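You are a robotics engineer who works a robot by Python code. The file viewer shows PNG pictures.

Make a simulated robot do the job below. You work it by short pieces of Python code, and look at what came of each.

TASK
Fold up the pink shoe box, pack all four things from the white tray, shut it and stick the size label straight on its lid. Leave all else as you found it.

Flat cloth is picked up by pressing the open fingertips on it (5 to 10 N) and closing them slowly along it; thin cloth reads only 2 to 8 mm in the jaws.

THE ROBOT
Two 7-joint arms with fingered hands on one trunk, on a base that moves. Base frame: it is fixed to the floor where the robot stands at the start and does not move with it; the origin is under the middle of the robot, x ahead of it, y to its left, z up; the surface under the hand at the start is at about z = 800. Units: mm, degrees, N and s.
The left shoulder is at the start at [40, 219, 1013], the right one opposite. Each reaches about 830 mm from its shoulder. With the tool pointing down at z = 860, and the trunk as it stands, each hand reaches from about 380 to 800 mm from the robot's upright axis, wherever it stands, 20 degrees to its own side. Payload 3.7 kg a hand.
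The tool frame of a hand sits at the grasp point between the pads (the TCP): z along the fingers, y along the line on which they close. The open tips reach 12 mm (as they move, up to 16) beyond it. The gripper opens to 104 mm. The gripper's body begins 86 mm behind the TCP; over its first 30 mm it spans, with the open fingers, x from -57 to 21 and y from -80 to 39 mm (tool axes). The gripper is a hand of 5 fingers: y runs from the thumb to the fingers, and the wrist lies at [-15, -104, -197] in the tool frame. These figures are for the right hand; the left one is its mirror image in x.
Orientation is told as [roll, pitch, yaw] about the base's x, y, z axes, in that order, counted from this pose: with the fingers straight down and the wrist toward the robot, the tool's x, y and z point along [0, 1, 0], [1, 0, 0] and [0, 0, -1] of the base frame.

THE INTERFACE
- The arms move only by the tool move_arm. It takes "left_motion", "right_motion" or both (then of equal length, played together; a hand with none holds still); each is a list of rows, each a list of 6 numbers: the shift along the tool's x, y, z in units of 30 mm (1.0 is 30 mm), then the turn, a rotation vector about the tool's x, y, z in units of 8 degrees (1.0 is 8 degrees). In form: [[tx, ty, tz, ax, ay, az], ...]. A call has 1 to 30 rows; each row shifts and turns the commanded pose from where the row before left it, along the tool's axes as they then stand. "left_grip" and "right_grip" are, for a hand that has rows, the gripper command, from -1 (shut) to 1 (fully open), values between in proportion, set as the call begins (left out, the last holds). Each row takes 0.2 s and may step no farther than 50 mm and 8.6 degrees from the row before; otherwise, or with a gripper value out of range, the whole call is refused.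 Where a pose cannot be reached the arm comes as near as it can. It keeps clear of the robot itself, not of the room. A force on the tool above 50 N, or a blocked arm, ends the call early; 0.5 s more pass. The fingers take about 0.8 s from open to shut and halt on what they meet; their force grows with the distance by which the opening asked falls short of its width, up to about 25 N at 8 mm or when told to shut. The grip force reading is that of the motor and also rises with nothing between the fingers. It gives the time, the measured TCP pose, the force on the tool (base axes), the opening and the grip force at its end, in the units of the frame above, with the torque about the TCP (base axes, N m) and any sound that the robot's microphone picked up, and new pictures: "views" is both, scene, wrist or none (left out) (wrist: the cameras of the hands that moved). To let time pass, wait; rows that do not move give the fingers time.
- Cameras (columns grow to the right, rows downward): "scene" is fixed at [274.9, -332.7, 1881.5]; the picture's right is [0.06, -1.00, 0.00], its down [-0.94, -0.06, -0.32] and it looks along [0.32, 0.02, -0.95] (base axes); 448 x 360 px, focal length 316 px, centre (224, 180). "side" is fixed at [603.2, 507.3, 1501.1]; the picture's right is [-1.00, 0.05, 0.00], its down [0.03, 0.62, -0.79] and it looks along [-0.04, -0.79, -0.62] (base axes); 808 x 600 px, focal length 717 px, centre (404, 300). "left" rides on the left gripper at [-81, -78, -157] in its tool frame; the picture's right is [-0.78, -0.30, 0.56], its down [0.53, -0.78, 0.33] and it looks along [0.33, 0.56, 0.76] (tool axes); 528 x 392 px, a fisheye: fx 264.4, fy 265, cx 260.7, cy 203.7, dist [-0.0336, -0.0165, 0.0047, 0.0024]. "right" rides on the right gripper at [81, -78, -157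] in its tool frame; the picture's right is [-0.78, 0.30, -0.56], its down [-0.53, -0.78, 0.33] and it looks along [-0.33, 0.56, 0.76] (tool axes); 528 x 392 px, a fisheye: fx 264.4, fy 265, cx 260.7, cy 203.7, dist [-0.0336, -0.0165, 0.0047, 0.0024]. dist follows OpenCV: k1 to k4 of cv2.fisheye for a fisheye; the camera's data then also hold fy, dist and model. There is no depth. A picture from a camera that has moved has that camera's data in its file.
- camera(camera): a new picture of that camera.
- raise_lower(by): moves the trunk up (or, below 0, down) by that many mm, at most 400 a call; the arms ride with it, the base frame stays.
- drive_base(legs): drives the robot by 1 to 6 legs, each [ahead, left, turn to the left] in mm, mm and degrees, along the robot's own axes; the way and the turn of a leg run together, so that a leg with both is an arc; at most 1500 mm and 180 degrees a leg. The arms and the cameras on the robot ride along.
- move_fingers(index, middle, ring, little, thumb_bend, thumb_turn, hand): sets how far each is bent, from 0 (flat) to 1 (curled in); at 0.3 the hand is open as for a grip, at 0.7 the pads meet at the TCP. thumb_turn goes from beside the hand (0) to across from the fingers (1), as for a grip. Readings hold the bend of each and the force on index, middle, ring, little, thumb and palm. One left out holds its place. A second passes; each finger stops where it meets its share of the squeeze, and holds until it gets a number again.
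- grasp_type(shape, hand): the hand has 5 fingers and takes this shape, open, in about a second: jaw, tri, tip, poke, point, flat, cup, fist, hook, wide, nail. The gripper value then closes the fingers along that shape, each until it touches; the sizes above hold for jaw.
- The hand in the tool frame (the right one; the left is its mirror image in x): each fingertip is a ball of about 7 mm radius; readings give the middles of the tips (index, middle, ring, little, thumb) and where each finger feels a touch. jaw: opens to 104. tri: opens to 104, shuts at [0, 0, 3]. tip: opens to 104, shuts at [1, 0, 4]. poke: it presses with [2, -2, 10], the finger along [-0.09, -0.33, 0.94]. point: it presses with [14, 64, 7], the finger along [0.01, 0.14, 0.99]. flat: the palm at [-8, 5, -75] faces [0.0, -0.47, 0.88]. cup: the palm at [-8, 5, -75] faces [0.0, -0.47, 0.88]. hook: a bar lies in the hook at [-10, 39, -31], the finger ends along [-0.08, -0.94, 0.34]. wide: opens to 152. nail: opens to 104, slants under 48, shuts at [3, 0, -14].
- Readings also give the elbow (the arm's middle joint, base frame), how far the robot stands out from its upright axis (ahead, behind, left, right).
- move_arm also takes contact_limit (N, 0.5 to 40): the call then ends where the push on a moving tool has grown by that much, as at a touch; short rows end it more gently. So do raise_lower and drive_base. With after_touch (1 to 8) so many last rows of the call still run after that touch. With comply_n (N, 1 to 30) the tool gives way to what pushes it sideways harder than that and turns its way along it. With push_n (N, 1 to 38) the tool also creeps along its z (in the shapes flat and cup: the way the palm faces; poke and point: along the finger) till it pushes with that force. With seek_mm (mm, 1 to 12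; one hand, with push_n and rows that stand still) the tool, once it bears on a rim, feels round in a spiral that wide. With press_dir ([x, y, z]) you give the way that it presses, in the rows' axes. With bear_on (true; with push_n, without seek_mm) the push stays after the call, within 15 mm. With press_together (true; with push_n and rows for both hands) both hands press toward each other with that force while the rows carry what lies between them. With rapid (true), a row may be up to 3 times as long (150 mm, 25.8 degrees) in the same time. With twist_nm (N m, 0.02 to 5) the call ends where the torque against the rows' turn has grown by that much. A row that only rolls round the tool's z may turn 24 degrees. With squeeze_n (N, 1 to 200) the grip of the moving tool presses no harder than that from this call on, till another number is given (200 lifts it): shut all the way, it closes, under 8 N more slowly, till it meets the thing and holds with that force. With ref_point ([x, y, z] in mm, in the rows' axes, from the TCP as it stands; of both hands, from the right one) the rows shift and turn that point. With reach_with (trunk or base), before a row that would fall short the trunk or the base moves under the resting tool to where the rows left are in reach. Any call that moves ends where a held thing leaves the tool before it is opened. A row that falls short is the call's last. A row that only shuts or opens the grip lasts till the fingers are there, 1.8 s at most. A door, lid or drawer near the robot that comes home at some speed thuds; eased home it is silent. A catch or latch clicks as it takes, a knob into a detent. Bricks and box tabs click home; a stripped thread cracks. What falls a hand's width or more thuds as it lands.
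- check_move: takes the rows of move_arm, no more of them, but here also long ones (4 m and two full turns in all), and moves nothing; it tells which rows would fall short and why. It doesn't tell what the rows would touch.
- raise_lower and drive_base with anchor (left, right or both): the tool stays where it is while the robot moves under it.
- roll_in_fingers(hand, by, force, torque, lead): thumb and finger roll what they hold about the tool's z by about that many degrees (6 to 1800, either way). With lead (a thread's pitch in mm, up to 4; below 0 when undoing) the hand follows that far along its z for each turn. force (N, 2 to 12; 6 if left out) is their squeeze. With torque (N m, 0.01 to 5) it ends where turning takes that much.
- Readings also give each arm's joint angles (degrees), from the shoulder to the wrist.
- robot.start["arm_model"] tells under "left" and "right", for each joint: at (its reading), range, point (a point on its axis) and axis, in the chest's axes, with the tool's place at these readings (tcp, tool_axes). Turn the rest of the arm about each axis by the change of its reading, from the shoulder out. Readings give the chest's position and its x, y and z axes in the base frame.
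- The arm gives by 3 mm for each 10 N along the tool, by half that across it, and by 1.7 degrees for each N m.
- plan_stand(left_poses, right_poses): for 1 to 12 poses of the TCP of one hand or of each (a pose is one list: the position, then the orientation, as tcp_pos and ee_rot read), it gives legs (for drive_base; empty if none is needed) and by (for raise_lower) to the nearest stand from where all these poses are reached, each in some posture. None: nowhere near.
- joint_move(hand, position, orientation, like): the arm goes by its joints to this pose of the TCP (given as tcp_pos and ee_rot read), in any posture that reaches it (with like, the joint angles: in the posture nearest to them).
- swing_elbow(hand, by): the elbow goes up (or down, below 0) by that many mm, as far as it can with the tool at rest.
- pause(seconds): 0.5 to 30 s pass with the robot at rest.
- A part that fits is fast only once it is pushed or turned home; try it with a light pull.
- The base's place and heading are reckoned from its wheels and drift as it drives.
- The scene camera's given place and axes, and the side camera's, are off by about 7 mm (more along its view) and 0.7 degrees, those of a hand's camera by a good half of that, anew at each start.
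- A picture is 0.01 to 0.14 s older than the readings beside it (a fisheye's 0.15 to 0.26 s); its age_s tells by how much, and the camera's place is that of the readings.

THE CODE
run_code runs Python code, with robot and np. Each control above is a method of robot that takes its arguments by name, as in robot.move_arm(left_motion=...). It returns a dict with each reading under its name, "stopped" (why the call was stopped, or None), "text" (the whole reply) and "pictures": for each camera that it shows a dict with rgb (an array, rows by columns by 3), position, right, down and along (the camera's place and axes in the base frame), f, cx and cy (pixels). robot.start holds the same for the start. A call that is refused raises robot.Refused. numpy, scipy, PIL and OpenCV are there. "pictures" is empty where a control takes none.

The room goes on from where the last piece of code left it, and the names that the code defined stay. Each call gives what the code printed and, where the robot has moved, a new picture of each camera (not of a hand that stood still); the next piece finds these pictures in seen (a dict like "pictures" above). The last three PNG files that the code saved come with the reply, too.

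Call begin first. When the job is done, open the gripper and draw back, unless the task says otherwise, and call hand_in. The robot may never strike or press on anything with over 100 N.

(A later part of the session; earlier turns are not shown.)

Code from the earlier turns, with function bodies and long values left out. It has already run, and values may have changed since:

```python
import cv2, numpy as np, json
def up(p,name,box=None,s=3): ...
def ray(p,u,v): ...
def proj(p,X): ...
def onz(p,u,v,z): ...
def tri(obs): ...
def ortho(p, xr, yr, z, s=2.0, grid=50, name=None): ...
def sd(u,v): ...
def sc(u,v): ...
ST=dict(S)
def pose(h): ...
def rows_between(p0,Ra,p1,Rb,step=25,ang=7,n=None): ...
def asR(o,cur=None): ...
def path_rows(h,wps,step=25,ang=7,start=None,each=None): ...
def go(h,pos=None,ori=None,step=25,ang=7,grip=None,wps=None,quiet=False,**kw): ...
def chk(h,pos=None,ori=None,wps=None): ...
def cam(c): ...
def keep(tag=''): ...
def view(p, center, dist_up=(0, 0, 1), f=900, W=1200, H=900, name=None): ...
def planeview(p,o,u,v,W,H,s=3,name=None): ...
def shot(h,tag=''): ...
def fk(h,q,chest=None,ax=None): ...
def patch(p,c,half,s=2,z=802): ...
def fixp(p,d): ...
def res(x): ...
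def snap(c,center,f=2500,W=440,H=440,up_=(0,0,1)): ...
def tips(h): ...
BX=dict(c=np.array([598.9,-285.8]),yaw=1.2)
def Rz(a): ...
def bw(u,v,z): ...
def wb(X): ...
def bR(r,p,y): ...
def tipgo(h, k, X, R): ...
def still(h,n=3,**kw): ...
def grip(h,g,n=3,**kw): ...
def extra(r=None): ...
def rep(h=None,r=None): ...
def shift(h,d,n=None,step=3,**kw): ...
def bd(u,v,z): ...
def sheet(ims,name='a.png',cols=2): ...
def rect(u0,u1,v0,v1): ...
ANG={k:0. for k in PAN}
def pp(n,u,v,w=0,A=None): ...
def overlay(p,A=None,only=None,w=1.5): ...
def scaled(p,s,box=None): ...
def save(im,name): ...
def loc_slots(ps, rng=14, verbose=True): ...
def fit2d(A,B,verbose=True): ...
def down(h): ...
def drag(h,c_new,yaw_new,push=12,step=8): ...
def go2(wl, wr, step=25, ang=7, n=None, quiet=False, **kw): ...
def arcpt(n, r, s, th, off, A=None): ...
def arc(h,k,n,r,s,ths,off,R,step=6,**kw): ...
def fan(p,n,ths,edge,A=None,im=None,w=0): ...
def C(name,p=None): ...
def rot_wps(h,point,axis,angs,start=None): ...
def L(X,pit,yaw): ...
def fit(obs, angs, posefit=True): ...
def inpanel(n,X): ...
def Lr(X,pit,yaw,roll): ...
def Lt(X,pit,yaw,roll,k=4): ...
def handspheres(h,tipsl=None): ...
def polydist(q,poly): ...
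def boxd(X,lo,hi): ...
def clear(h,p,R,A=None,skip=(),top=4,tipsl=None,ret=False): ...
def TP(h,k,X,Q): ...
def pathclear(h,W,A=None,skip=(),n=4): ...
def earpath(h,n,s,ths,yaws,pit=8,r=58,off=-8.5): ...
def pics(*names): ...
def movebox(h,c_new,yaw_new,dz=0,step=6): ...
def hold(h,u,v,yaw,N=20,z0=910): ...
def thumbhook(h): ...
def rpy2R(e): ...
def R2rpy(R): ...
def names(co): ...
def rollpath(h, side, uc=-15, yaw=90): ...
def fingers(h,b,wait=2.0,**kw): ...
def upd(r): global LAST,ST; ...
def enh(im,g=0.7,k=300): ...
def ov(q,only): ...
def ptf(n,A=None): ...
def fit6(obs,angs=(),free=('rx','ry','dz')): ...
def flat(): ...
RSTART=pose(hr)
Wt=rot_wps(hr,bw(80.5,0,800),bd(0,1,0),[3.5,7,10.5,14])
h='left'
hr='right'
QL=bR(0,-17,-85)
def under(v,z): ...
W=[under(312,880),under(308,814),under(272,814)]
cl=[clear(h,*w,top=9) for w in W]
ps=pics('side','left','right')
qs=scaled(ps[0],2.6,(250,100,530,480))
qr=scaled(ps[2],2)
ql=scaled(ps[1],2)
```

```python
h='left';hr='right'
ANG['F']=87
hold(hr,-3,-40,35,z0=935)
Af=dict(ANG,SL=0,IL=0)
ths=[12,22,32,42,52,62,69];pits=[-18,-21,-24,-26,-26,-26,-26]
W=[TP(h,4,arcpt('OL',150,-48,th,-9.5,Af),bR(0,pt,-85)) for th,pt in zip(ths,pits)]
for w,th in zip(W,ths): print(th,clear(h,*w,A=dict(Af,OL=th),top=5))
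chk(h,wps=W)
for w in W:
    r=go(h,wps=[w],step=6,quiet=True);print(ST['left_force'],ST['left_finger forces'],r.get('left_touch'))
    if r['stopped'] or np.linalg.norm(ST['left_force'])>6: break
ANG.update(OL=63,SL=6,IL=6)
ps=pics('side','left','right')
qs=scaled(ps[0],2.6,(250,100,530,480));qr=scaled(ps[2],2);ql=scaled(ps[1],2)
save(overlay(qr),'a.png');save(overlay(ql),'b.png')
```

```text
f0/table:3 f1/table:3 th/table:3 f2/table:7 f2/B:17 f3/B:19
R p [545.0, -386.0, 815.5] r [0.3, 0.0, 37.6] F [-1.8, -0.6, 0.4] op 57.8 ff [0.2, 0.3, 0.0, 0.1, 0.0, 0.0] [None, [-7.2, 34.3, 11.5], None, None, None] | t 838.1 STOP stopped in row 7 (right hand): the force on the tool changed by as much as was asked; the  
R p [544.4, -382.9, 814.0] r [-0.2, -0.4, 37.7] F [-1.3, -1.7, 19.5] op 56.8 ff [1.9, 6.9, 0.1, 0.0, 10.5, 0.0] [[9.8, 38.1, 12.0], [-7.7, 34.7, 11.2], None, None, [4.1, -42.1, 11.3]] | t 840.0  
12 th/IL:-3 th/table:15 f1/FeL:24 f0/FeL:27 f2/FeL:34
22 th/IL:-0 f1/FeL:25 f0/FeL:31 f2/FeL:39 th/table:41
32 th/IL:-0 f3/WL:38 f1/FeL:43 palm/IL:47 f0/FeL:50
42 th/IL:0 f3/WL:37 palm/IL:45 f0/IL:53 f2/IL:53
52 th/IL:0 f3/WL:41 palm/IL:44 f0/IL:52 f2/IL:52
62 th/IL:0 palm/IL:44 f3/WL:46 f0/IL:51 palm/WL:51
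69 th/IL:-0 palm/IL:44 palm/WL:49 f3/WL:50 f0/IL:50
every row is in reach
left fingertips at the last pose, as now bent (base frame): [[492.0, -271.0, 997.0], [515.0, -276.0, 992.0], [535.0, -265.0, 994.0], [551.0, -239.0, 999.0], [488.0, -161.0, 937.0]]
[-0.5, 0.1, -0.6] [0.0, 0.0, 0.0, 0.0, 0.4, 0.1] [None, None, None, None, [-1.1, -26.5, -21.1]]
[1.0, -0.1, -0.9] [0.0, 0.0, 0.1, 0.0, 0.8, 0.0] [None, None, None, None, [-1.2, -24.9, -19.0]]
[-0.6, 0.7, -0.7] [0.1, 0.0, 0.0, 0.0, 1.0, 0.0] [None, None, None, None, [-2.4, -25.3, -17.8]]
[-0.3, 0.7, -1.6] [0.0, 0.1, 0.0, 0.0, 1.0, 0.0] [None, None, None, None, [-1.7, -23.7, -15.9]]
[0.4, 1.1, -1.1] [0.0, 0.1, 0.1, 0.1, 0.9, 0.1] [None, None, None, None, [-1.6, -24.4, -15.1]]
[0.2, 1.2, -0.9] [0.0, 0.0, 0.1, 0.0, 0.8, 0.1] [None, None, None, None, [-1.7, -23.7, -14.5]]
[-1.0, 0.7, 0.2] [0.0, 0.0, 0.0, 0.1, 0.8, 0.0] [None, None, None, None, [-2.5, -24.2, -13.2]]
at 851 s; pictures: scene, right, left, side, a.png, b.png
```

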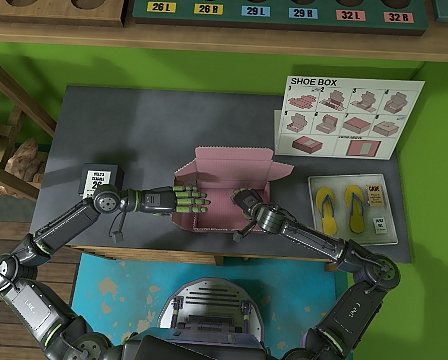

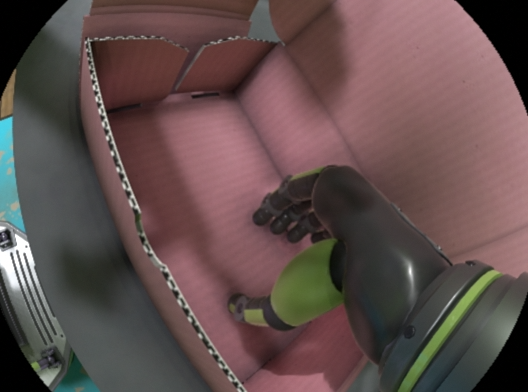

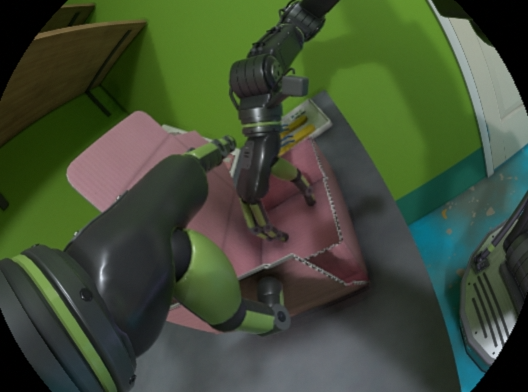

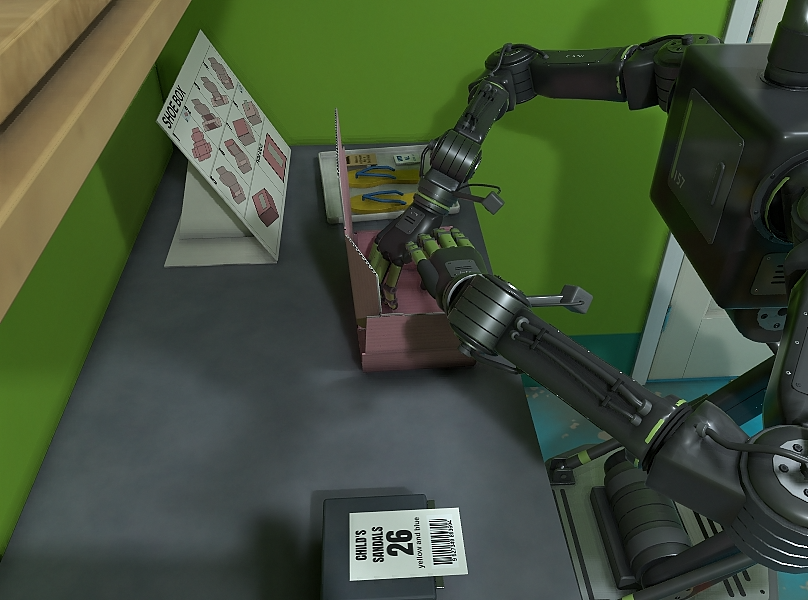

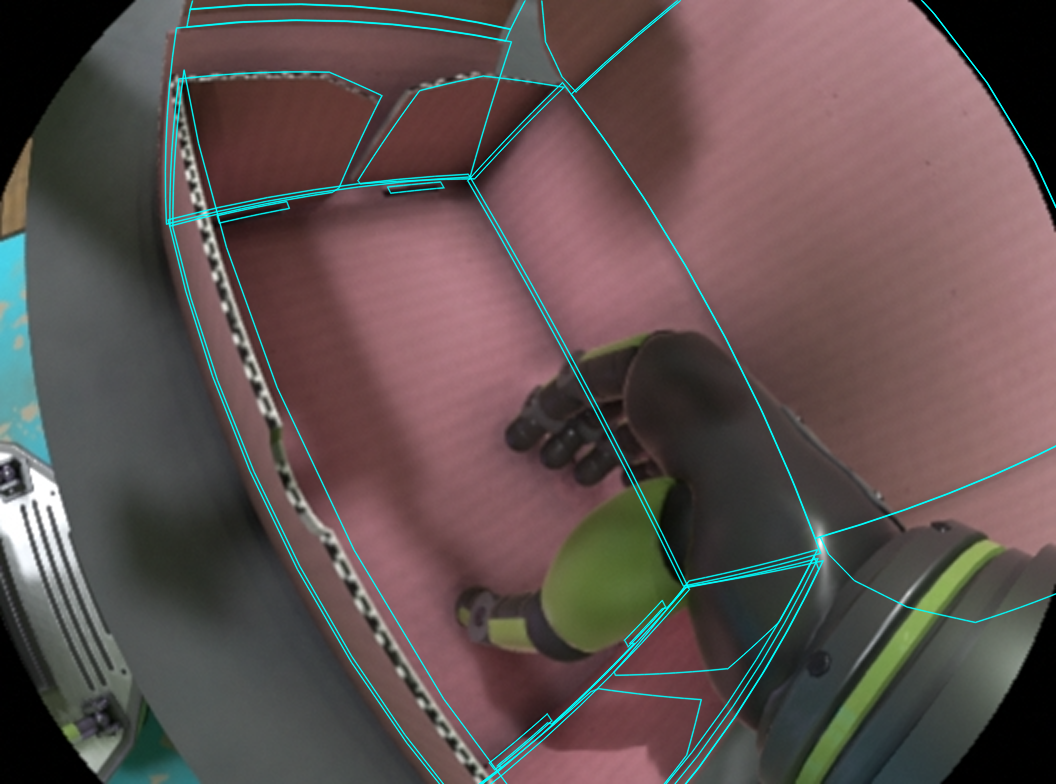

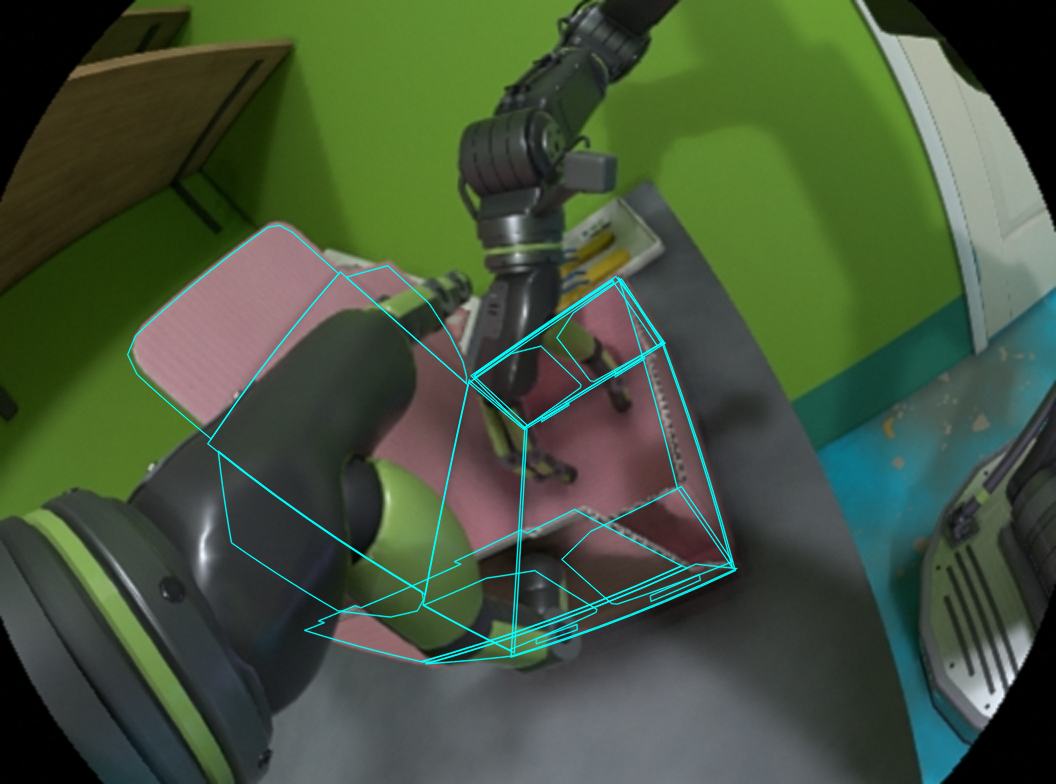

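```python
h='left'
loc_slots([ps[2]],rng=6)
Af=dict(ANG,SL=0,IL=0)
for pt in (-14,-20):
  for s_ in (-48,-10,10,25,40):
    w=TP(h,4,arcpt('OL',150,s_,66,-9.5,Af),bR(0,pt,-92))
    print(pt,s_,clear(h,*w,A=dict(Af,OL=66),top=4),'||',clear(h,*w,A=dict(Af,OL=66,B=83,lid=-5,WL=10),top=4),wb(w[0]+w[1]@np.array(ST['left_fingertips'][3])).round())
for th in (75,85,95):
    w=TP(h,4,arcpt('OL',150,30,th,-9.5,Af),bR(0,-14,-92))
    print(th,clear(h,*w,A=dict(Af,OL=min(th,90),B=83,lid=-5,WL=10),top=6))
for A_ in (dict(ANG,B=83,lid=-5,WL=10),dict(ANG,B=83,lid=1,WL=16),dict(ANG,B=83,lid=-5,WL=29)):
    print([wb(pp('WL',*uv,1.5,A_)).round(1) for uv in [(190,160),(223,180.5),(240,180.5)]])
chk(h,wps=[TP(h,4,arcpt('OL',150,30,th,-9.5,Af),bR(0,-14,-92)) for th in (66,80,95)])
```

```text
too few []
-14 -48 th/IL:-0 palm/IL:45 palm/WL:50 f0/IL:51 || th/IL:-0 palm/IL:45 f0/IL:51 f2/IL:53 [  1.  94. 976.]
-14 -10 th/IL:-0 palm/WL:13 f3/WL:17 f2/WL:34 || th/IL:-0 palm/IL:45 f0/IL:52 f3/IL:53 [ 39.  94. 976.]
-14 10 palm/WL:-4 f3/WL:-1 th/IL:-0 f2/WL:16 || th/IL:-0 palm/WL:37 f3/lid:40 f3/WL:40 [ 59.  94. 976.]
-14 25 palm/WL:-16 f3/WL:-10 th/IL:-0 f2/WL:3 || th/IL:-0 palm/WL:22 f3/lid:25 f3/WL:26 [ 74.  94. 976.]
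-14 40 palm/WL:-11 f3/WL:-10 f2/WL:-10 f3/lid:-7 || th/IL:-0 palm/WL:8 f3/lid:11 f3/WL:11 [ 89.  94. 976.]
-20 -48 th/IL:-0 palm/IL:44 palm/WL:49 f0/IL:51 || th/IL:-0 palm/IL:44 f0/IL:51 f2/IL:52 [  1.  99. 986.]
-20 -10 th/IL:-0 palm/WL:12 f3/WL:16 f2/WL:32 || th/IL:-0 palm/IL:45 f0/IL:52 f3/IL:52 [ 39.  99. 986.]
-20 10 palm/WL:-5 f3/WL:-1 th/IL:-0 f2/WL:13 || th/IL:-0 palm/WL:36 f3/WL:39 f3/lid:42 [ 59.  99. 986.]
-20 25 palm/WL:-11 f3/WL:-10 f2/WL:-0 th/IL:-0 || th/IL:-0 palm/WL:21 f3/WL:25 f3/lid:27 [ 74.  99. 986.]
-20 40 palm/WL:-10 f2/WL:-8 f3/WL:-8 f3/lid:-7 || th/IL:-0 palm/WL:7 f3/WL:11 f3/lid:12 [ 89.  99. 986.]
75 th/IL:0 f3/lid:22 palm/WL:23 f3/WL:27 palm/lid:37 f3/tuck:40
85 th/IL:0 f3/lid:24 palm/WL:28 palm/lid:30 palm/tuck:32 f3/WL:32
95 th/IL:-6 f3/lid:24 palm/lid:31 palm/WL:32 palm/tuck:32 f3/tuck:36
[array([ 85.7, 159. , 913.2]), array([ 89.1, 179.2, 946.3]), array([ 92.6, 179.2, 962.9])]
[array([ 77.2, 157.7, 913.3]), array([ 75. , 177.4, 946.7]), array([ 76.8, 177.4, 963.6])]
[array([ 71.1, 153.2, 916.4]), array([ 68.3, 171.1, 950.7]), array([ 71.8, 171.1, 967.3])]
every row is in reach
left fingertips at the last pose, as now bent (base frame): [[561.0, -344.0, 987.0], [583.0, -350.0, 981.0], [604.0, -342.0, 984.0], [623.0, -320.0, 994.0], [570.0, -224.0, 951.0]]
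at 851 s; pictures: scene, side
```

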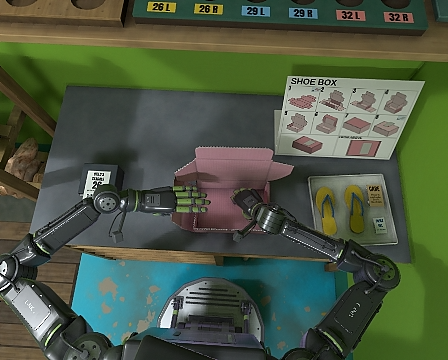

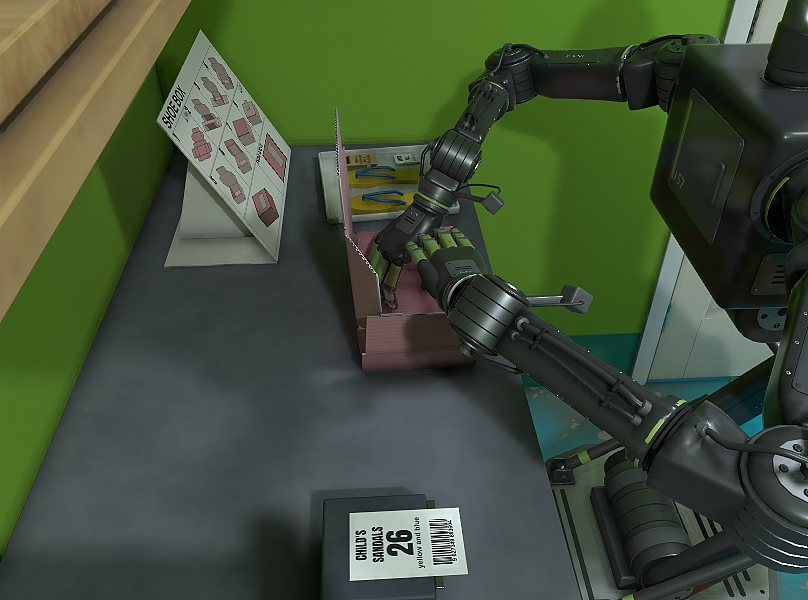

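```python
h='left'
QL=bR(0,-14,-92)
for s_ in (-20,10,30,50):
    r=go(h,wps=[TP(h,4,arcpt('OL',150,s_,65,-9.5,Af),QL)],step=6,quiet=True);print(s_,ST['left_force'],ST['left_finger forces'],r.get('left_touch'),ST['right_tcp_pos'])
    if r['stopped'] or np.linalg.norm(ST['left_force'])>6: break
A1=dict(ANG,OL=60,B=83,lid=-5,WL=10)
ps=pics('side','left','right')
qs=scaled(ps[0],2.6,(250,100,530,480));qr=scaled(ps[2],2.5,(60,0,460,200))
save(overlay(qr,A1),'a.png');save(overlay(qs,A1),'b.png')
```

```text
-20 [-0.6, 0.9, 0.5] [0.0, 0.0, 0.0, 0.0, 0.5, 0.1] [None, None, None, None, [-0.7, -23.6, -14.2]] [544.1, -382.5, 815.3]
10 [-1.5, 1.2, 0.0] [0.1, 0.0, 0.1, 0.1, 0.5, 0.4] [None, None, None, None, [-1.8, -24.8, -14.6]] [544.2, -382.6, 815.2]
30 [-1.9, -0.2, -0.2] [0.0, 0.1, 0.0, 0.0, 0.5, 0.7] [None, None, None, None, [-0.8, -23.6, -15.3]] [544.2, -382.6, 815.2]
50 [-1.2, 1.2, -0.8] [0.0, 0.0, 0.1, 0.1, 0.6, 1.0] [None, None, None, None, [-0.7, -23.8, -14.7]] [544.2, -382.6, 815.2]
at 857 s; pictures: scene, left, side, a.png, b.png
```

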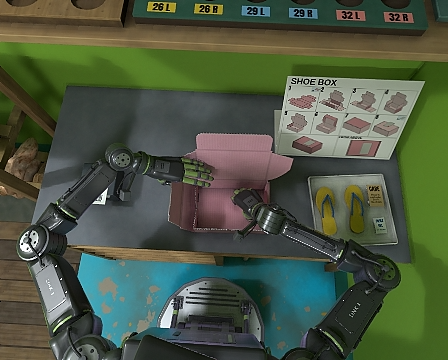

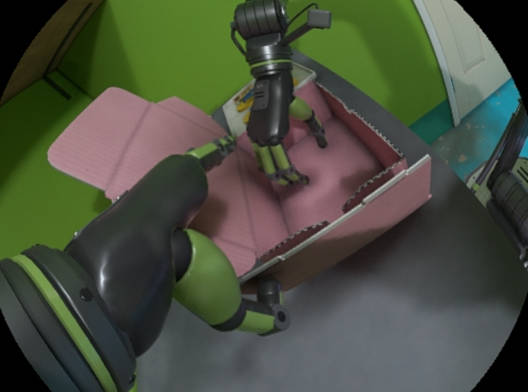

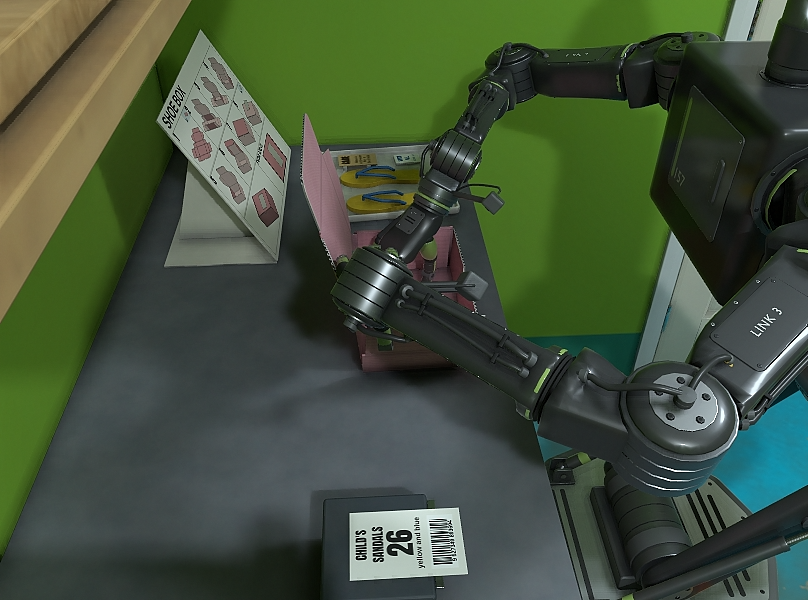

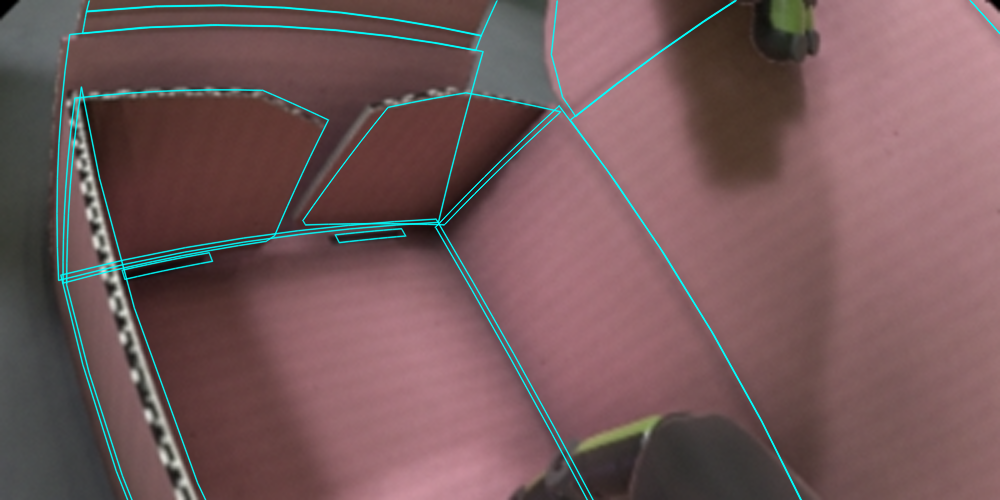

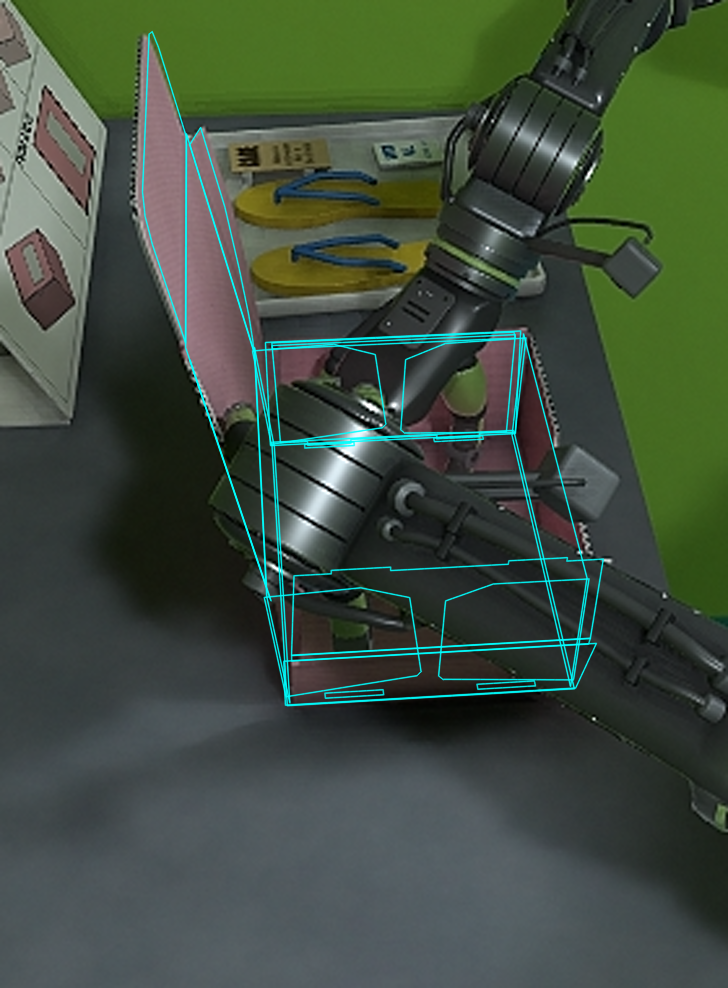

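```python
h='left'
ok=True
for th in (73,81,89,97,103):
    r=go(h,wps=[TP(h,4,arcpt('OL',147,52,th,-9.5,Af),QL)],step=6,quiet=True);print(th,ST['left_force'],ST['left_finger forces'],r.get('left_touch'),ST['right_tcp_pos'])
    if r['stopped'] or np.linalg.norm(ST['left_force'])>6: ok=False;break
ps0=pics('left','right')
if ok:
    go(h,wps=[TP(h,4,arcpt('OL',147,52,th,-9.5,Af),QL) for th in (95,85,75,65,55,48)],step=7)
    go(h,wps=[TP(h,4,arcpt('OL',150,-20,46,-12,Af),QL)],step=8)
    pc,Rc=pose(h);go(h,wps=[(pc+bd(0,28,0),Rc),(pc+bd(0,28,75),Rc)],step=10)
ANG.update(OL=58,SL=1,IL=1,B=84,lid=-1,WL=22)
ps=pics('side','left','right')
qs=scaled(ps[0],2.6,(250,100,530,480));qr=scaled(ps[2],2.5,(60,0,460,200));ql=scaled(ps[1],2)
save(overlay(qr),'a.png');save(overlay(qs),'b.png');save(overlay(ql),'c.png')
```

```text
73 [-1.9, 1.2, 0.4] [0.0, 0.1, 0.0, 0.0, 0.6, 1.1] [None, None, None, None, [-0.9, -24.1, -13.7]] [544.2, -382.6, 815.2]
81 [0.1, 1.4, 0.5] [0.0, 0.1, 0.1, 0.0, 0.7, 0.6] [None, None, None, None, [-0.2, -23.9, -13.0]] [544.3, -382.5, 815.1]
89 [-1.7, 1.4, 0.7] [0.0, 0.0, 0.0, 1.2, 0.8, 0.1] [None, None, None, [57.2, 73.7, -33.3], [1.8, -26.0, -7.3]] [545.0, -384.5, 814.0]
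97 [-2.3, 2.5, 0.4] [0.1, 0.0, 0.0, 1.1, 1.2, 0.0] [None, None, None, [58.4, 73.5, -32.6], [1.8, -25.7, -6.2]] [545.0, -384.6, 814.0]
103 [-0.4, 1.9, 0.4] [0.0, 0.1, 0.0, 0.3, 1.5, 0.0] [None, None, None, None, [1.6, -25.9, -6.5]] [545.1, -384.6, 814.0]
L p [590.4, -229.9, 941.7] r [0.4, -14.0, -89.7] F [-1.9, 0.4, 0.2] op 110.2 ff [0.0, 0.1, 0.1, 1.2, 0.2, 0.1] [None, None, None, [60.5, 75.7, -36.2], None] | t 865.4 STOP stopped in row 9 (left hand): the held thing left the tool; the commanded pose is now the  
L p [513.3, -143.5, 895.4] r [-0.1, -14.0, -89.5] F [0.2, 0.4, -0.1] op 110.1 ff [0.1, 0.0, 0.0, 0.0, 0.1, 0.0]  | t 868.8  
L p [513.0, -116.0, 970.7] r [-0.2, -14.0, -89.5] F [-0.3, 0.3, -0.2] op 110.1 ff [0.0, 0.1, 0.0, 0.1, 0.0, 0.1]  | t 871.4
at 872 s; pictures: scene, left, side, a.png, b.png, c.png
```

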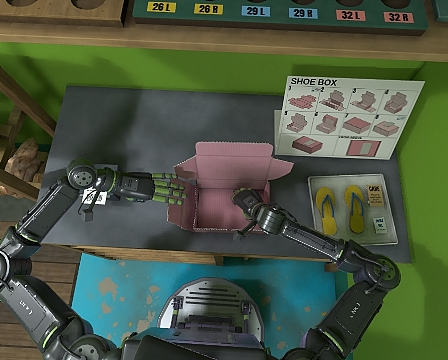

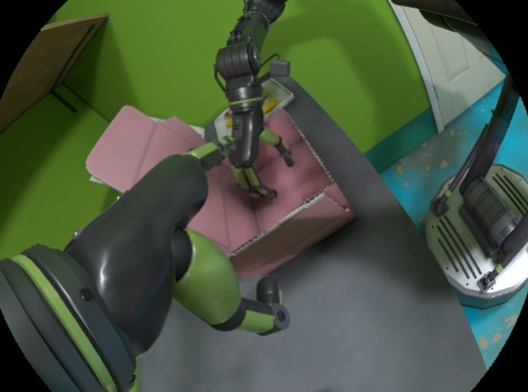

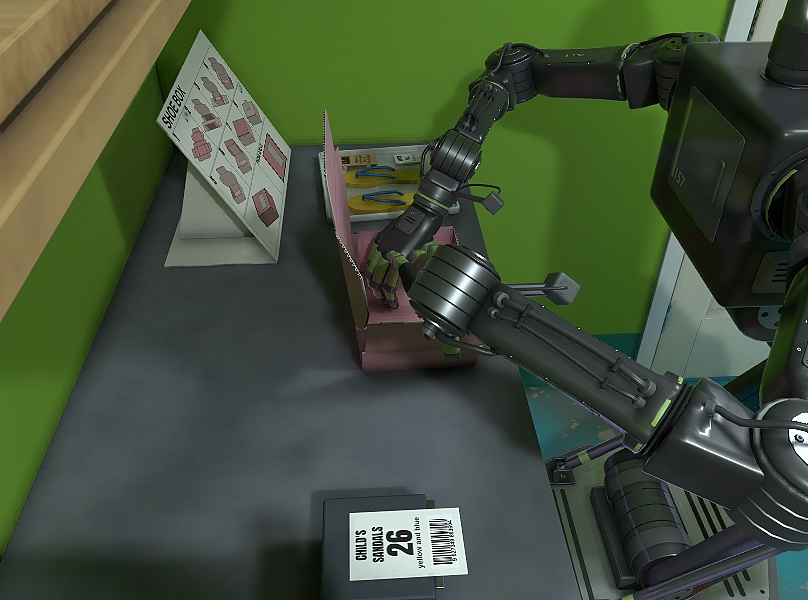

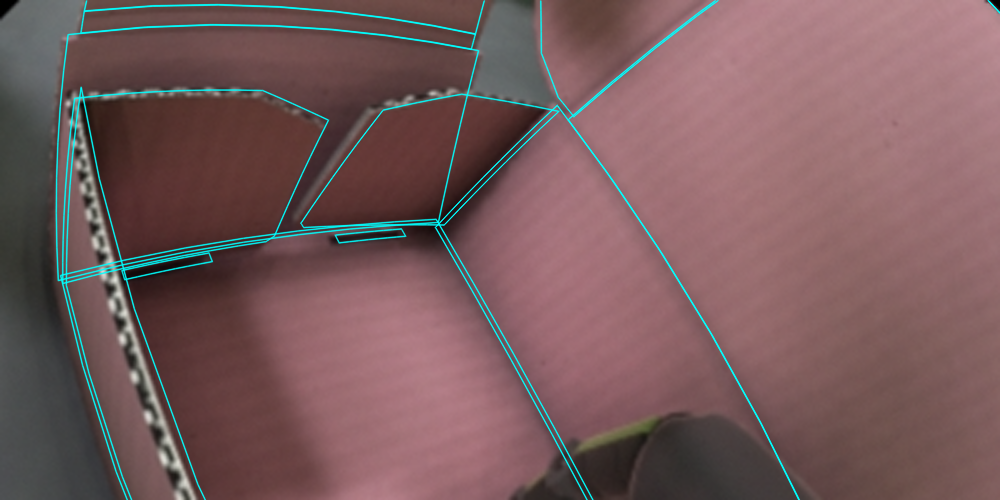

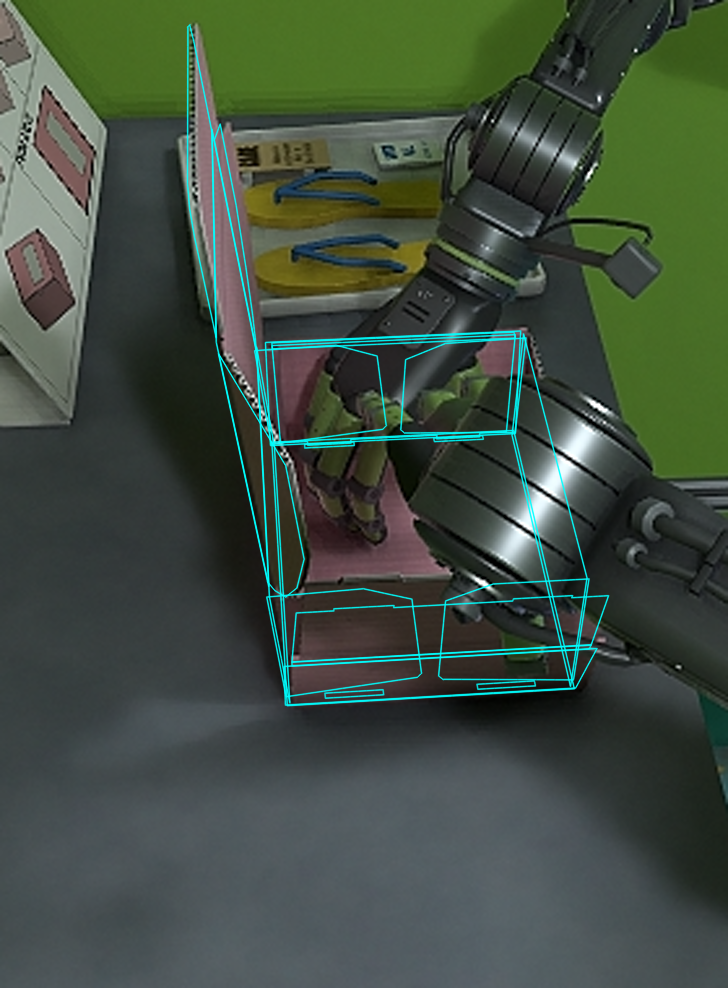

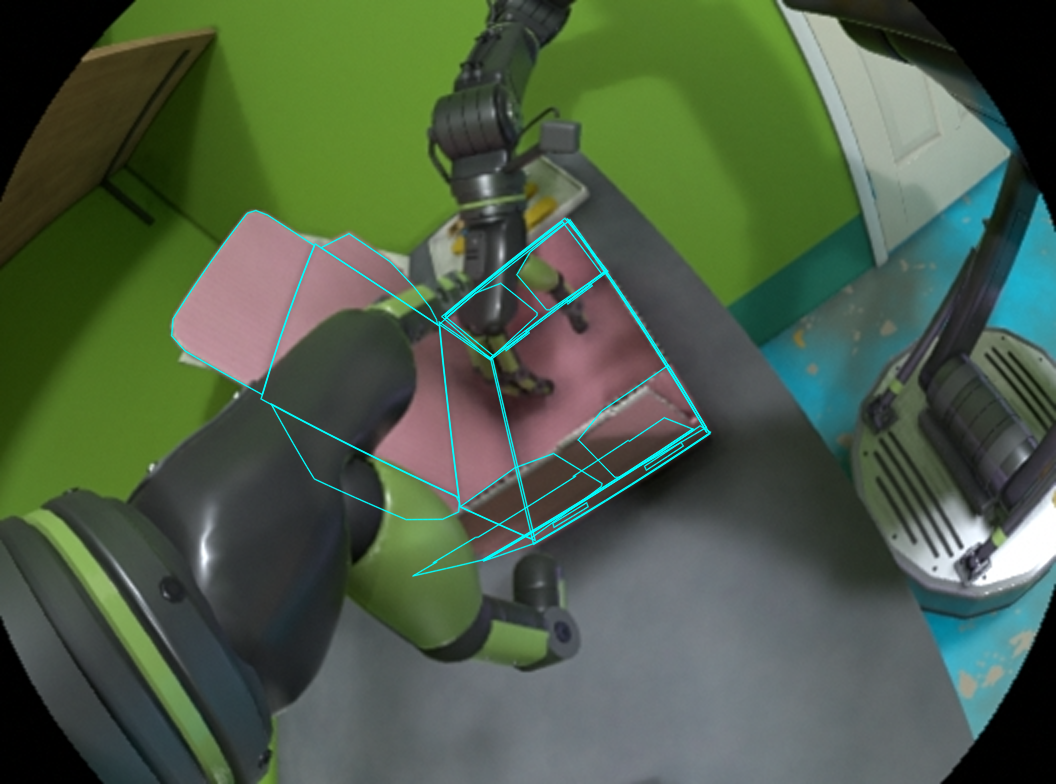

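```python
h='left'
ANG.update(OL=59,SL=5,IL=5,B=84,lid=-1,WL=24)
go(h,bw(0,250,1040),bR(0,0,-60),step=15)
upd(robot.grasp_type(shape='jaw',hand=h));grip(h,-0.2,n=6);print(ST['left_fingertips'],ST['left_opening'])
def fork(h,n,al,ri=7,fl=258,pit=-10,wi=-8.5,wt=8.5):
    # index behind the wing near its crease, thumb in front near its edge
    A=dict(ANG);A[n]=al;ft=np.array(ST[h+'_fingertips']);sg=1 if n=='WL' else -1
    Xi=arcpt(n,ri,fl,al,wi,A)
    def f(y):
        Q=bR(0,pit,y);X=tipgo(h,0,Xi,Q)+Q@ft[4];Rn,tn=ptf(n,A);return ((X-tn)@Rn)[2]-wt
    from scipy.optimize import brentq
    y0=-sg*(90-al-15);y=brentq(f,y0-35,y0+35);Q=bR(0,pit,y);P=tipgo(h,0,Xi,Q);Rn,tn=ptf(n,A)
    return (P,Q),A,y,((P+Q@ft[4]-tn)@Rn)
for pit in (-5,-15):
  for al in (24,5,-15,-30):
    w,A,y,t=fork(h,'WL',al,ri=9,pit=pit);print(pit,al,round(y),wb(w[0]).round(),t.round(),clear(h,*w,A=A,top=6))
r=chk(h,wps=[fork(h,'WL',al,ri=9,pit=-15)[0] for al in (24,5,-15,-30)])
ps=pics('side','left','right')
qs=scaled(ps[0],2.6,(250,100,530,480));ql=scaled(ps[1],2)
save(overlay(qs),'b.png');save(overlay(ql),'c.png')
```

```text
L p [531.1, -95.6, 1040.9] r [-0.2, 0.0, -57.0] F [-0.1, 0.8, 0.7] op 110.1 ff [0.1, 0.1, 0.1, 0.1, 0.0, 0.0]  | t 873.6  
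[[-6.4, 28.1, 4.3], [11.1, 28.1, 3.5], [28.7, 28.3, 0.2], [43.3, 30.5, -11.8], [-0.4, -27.6, 2.5]] 42.3
-5 24 -42 [ 87. 147. 981.] [250. 173.   8.] f0/lid:-3 th/WL:-1 f0/tuck:-1 f0/WL:-1 f1/WL:15 f1/lid:15
-5 5 -61 [ 99. 149. 980.] [252. 174.   8.] f0/lid:-4 f0/tuck:-3 th/WL:-1 f0/WL:-1 palm/tuck:13 f1/tuck:13
-5 -15 -81 [112. 147. 980.] [255. 174.   8.] f0/tuck:-5 f0/lid:-5 th/WL:-1 f0/WL:-0 palm/tuck:10 f1/tuck:11
-5 -30 -96 [121. 143. 980.] [256. 174.   9.] f0/tuck:-7 f0/lid:-7 th/WL:-1 f0/WL:-1 palm/tuck:7 f1/tuck:10
-15 24 -40 [ 86. 146. 976.] [241. 171.   9.] f0/WL:-4 f0/lid:-3 th/WL:-1 f0/tuck:3 f1/WL:14 f1/lid:15
-15 5 -59 [ 98. 149. 975.] [243. 172.   8.] f0/WL:-4 f0/lid:-4 th/WL:-1 f0/tuck:1 f1/lid:13 f1/WL:14
-15 -15 -79 [111. 147. 975.] [245. 172.   8.] f0/lid:-5 f0/WL:-4 f0/tuck:-2 th/WL:-1 f1/tuck:13 f1/lid:13
-15 -30 -94 [120. 143. 975.] [247. 173.   8.] f0/lid:-6 f0/tuck:-4 f0/WL:-3 th/WL:-1 f1/tuck:11 f1/lid:12
every row is in reach
left fingertips at the last pose, as now bent (base frame): [[651.0, -223.0, 977.0], [668.0, -223.0, 977.0], [685.0, -223.0, 981.0], [700.0, -222.0, 993.0], [659.0, -169.0, 964.0]]
at 878 s; pictures: scene, left, side, b.png, c.png
```

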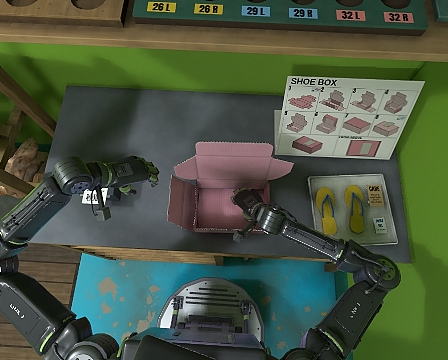

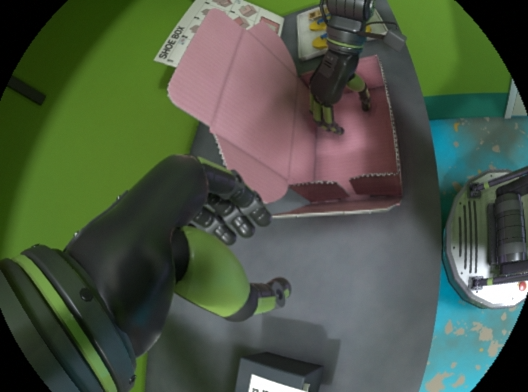

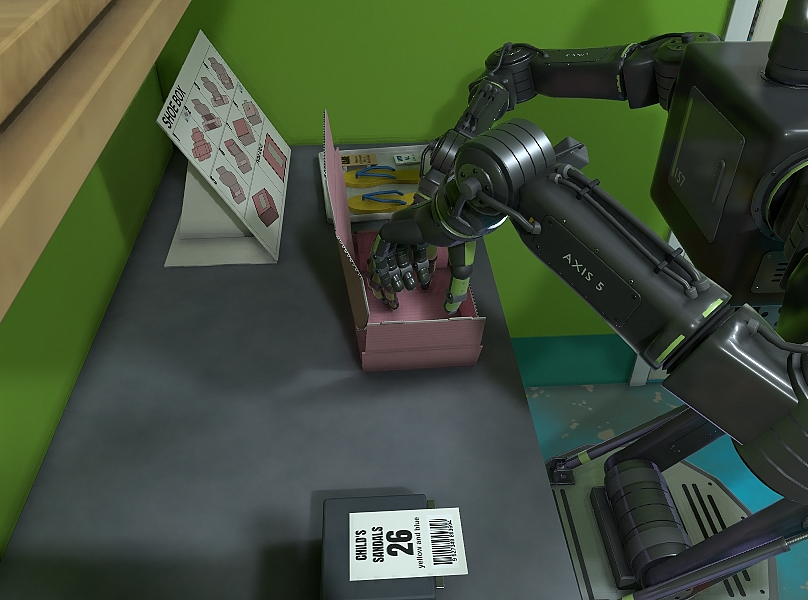

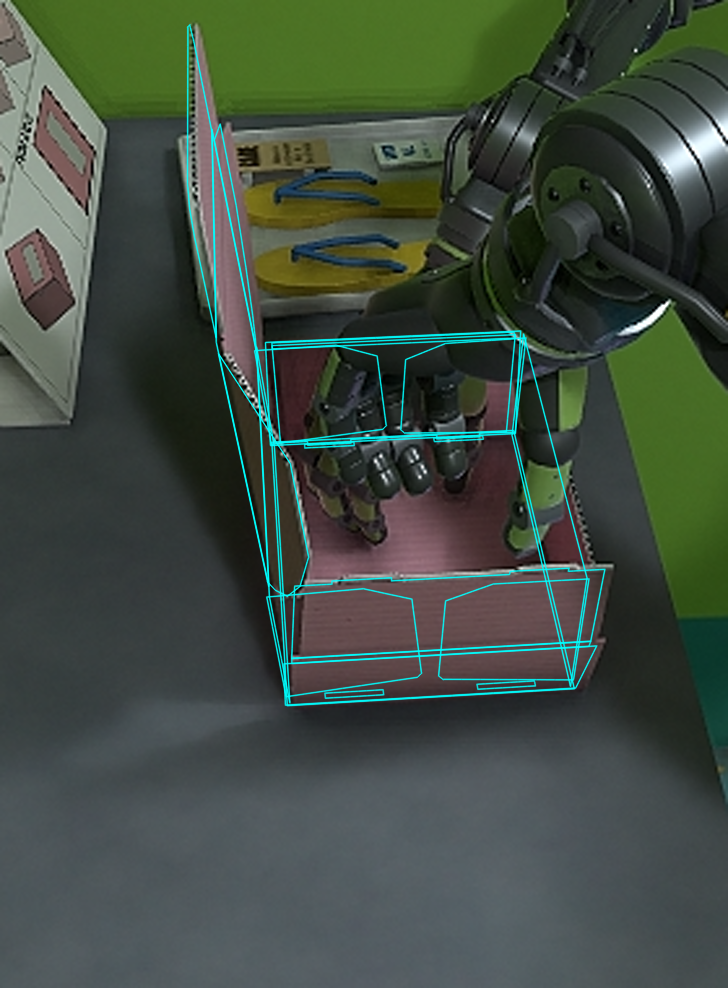

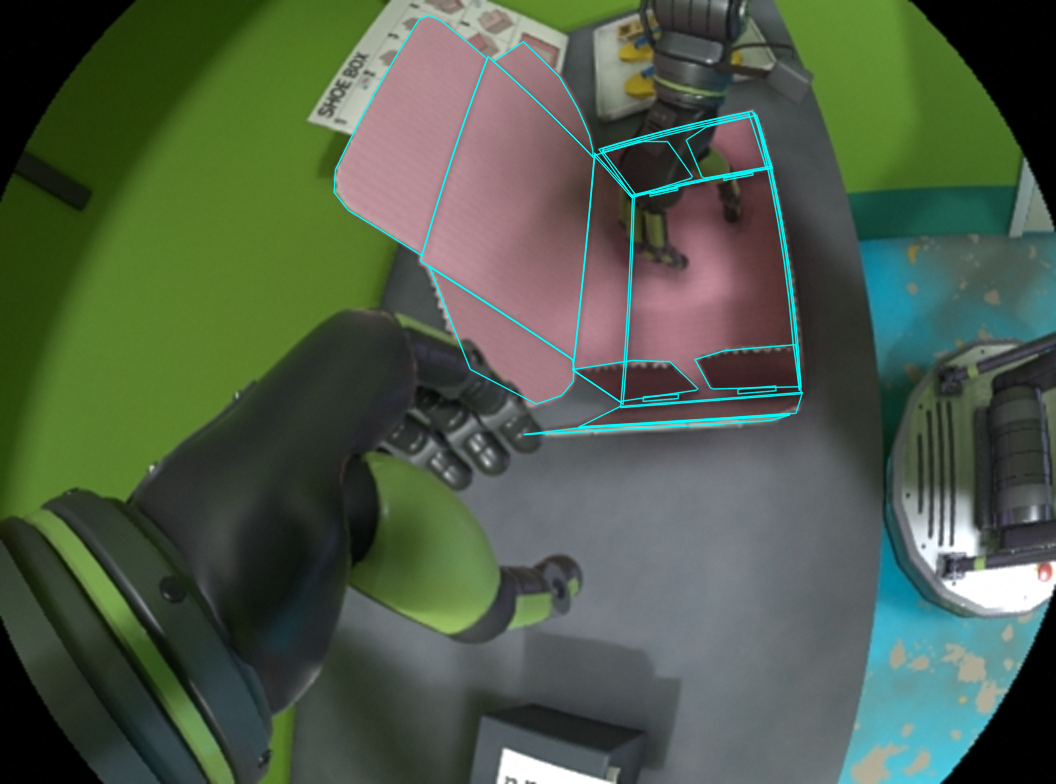

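```python
h='left'
wa,A,y,t=fork(h,'WL',24,ri=22,pit=-8,wi=-22,wt=20);print(round(y),t.round(),clear(h,*wa,top=5))
Wk=[fork(h,'WL',al,ri=6,pit=-8,wi=-10.5)[0] for al in (24,12,0,-12,-22,-32)]
Wa=[(wa[0]+[0,0,70],wa[1]),wa]
pathclear(h,Wa+Wk[:1],n=3)
r=chk(h,wps=Wa+Wk)
assert 'every row' in r['text']
go(h,wps=Wa[:1],step=15);go(h,wps=Wa[1:],step=8,contact_limit=4)
done=[]
for w in Wk:
    r=go(h,wps=[w],step=5,ang=4,quiet=True);print(ST['left_force'],ST['left_finger forces'],r.get('left_touch'),ST['right_tcp_pos']);done.append(w)
    if r['stopped'] or np.linalg.norm(ST['left_force'])>6: break
ps=pics('side','left','right')
A1=dict(ANG,WL=-32)
qs=scaled(ps[0],2.6,(250,100,530,480));ql=scaled(ps[1],2)
save(overlay(qs,A1),'b.png');save(overlay(ql,A1),'c.png')
```

```text
Traceback (most recent call last):
  File "code114", line 2, in <module>
    wa,A,y,t=fork(h,'WL',24,ri=22,pit=-8,wi=-22,wt=20);print(round(y),t.round(),clear(h,*wa,top=5))
             ~~~~^^^^^^^^^^^^^^^^^^^^^^^^^^^^^^^^^^^^^
  File "code113", line 12, in fork
    y0=-sg*(90-al-15);y=brentq(f,y0-35,y0+35);Q=bR(0,pit,y);P=tipgo(h,0,Xi,Q);Rn,tn=ptf(n,A)
                        ~~~~~~^^^^^^^^^^^^^^^
ValueError: f(a) and f(b) must have different signs
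at 878 s; pictures: none, as the robot has not moved
```

```python
from scipy.optimize import brentq
def fork(h,n,al,ri=7,fl=258,pit=-10,wi=-8.5,wt=8.5):
    A=dict(ANG);A[n]=al;ft=np.array(ST[h+'_fingertips']);sg=1 if n=='WL' else -1
    Xi=arcpt(n,ri,fl,al,wi,A)
    def f(y):
        Q=bR(0,pit,y);X=tipgo(h,0,Xi,Q)+Q@ft[4];Rn,tn=ptf(n,A);return ((X-tn)@Rn)[2]-wt
    y0=-sg*(90-al);y=brentq(f,y0-sg*10,y0+sg*80);Q=bR(0,pit,y);P=tipgo(h,0,Xi,Q);Rn,tn=ptf(n,A)
    return (P,Q),A,y,((P+Q@ft[4]-tn)@Rn)
h='left'
wa,A,y,t=fork(h,'WL',24,ri=22,pit=-8,wi=-22,wt=20);print(round(y),t.round(),clear(h,*wa,top=5))
Wk=[fork(h,'WL',al,ri=6,pit=-8,wi=-10.5)[0] for al in (24,12,0,-12,-22,-32)]
Wa=[(wa[0]+[0,0,70],wa[1]),wa]
pathclear(h,Wa+Wk[:1],n=3)
r=chk(h,wps=Wa+Wk)
```

```text
-9 [246. 168.  20.] th/WL:11 f0/WL:13 f0/lid:20 f0/tuck:22 f1/WL:22
   f0/WL:42 f1/WL:44 f2/WL:52
   f0/WL:27 f1/WL:33 f0/tuck:44
   f0/tuck:22 f0/lid:25 f0/WL:26
--
   f0/WL:10 th/WL:17 f0/lid:21
   f0/WL:10 th/WL:13 f1/WL:20
   th/WL:11 f0/WL:13 f0/lid:20
--
   th/WL:7 f0/WL:10 f0/lid:12
   th/WL:3 f0/lid:5 f0/WL:6
   f0/lid:-2 th/WL:-1 f0/tuck:0
--
every row is in reach
left fingertips at the last pose, as now bent (base frame): [[652.0, -227.0, 977.0], [669.0, -228.0, 977.0], [686.0, -228.0, 981.0], [701.0, -229.0, 993.0], [661.0, -172.0, 971.0]]
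at 878 s; pictures: scene, side
```

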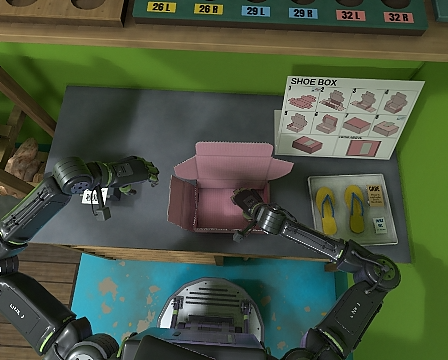

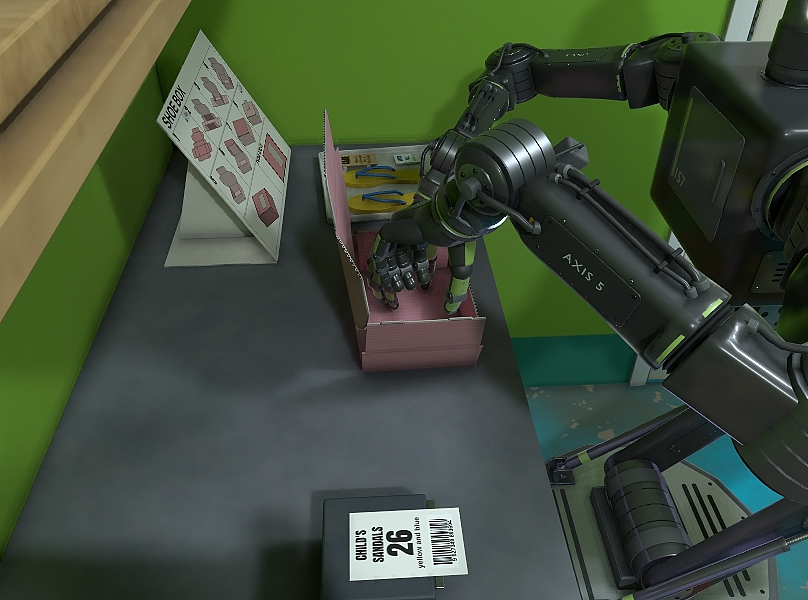

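```python
h='left'
go(h,wps=Wa[:1],step=15);go(h,wps=Wa[1:],step=8,contact_limit=4)
done=[]
for w in Wk:
    r=go(h,wps=[w],step=5,ang=4,quiet=True);print(ST['left_force'],ST['left_finger forces'],r.get('left_touch'),ST['right_tcp_pos']);done.append(w)
    if r['stopped'] or np.linalg.norm(ST['left_force'])>6: break
ps=pics('side','left','right')
A1=dict(ANG,WL=-32)
qs=scaled(ps[0],2.6,(250,100,530,480));ql=scaled(ps[1],2)
save(overlay(qs,A1),'b.png');save(overlay(ql,A1),'c.png')
```

```text
L p [620.2, -188.8, 1048.3] r [0.4, -8.4, -6.6] F [0.6, 0.2, 0.1] op 42.3 ff [0.1, 0.0, 0.0, 0.0, 0.0, 0.0]  | t 880.0  
L p [621.6, -190.5, 976.9] r [0.2, -7.9, -6.7] F [0.3, 0.7, 0.8] op 42.3 ff [0.0, 0.1, 0.1, 0.0, 0.0, 0.0]  | t 883.2  
[-0.4, 0.0, 1.0] [0.5, 0.0, 0.0, 0.1, 0.4, 0.1] [[-17.8, 36.9, -44.3], None, None, None, [6.3, -25.2, 3.2]] [545.2, -384.6, 814.0]
[-0.3, 0.7, 0.8] [0.8, 0.0, 0.0, 0.0, 0.9, 0.0] [[-17.0, 35.7, -46.3], None, None, None, [5.2, -24.7, 5.7]] [545.2, -384.6, 814.0]
[-0.5, -0.2, -0.2] [0.4, 0.0, 0.0, 0.0, 1.0, 0.0] [[-16.5, 37.0, -46.1], None, None, None, [5.9, -25.8, 4.5]] [545.2, -384.5, 814.0]
[0.4, 0.3, 0.4] [1.1, 0.1, 0.1, 0.0, 1.2, 0.1] [[-16.4, 35.8, -47.9], None, None, None, [5.6, -25.6, 4.3]] [545.3, -384.5, 814.0]
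[-0.9, 0.9, -1.5] [1.0, 0.0, 0.1, 0.1, 1.6, 0.0] [[-17.5, 36.1, -51.9], None, None, None, [5.5, -26.1, 3.9]] [545.3, -384.5, 814.0]
[-0.3, 0.4, -0.7] [1.3, 0.0, 0.0, 0.0, 2.0, 0.0] [[-17.1, 36.6, -50.7], None, None, None, [4.5, -26.2, 4.4]] [545.2, -384.7, 814.0]
at 892 s; pictures: scene, left, side, b.png, c.png
```

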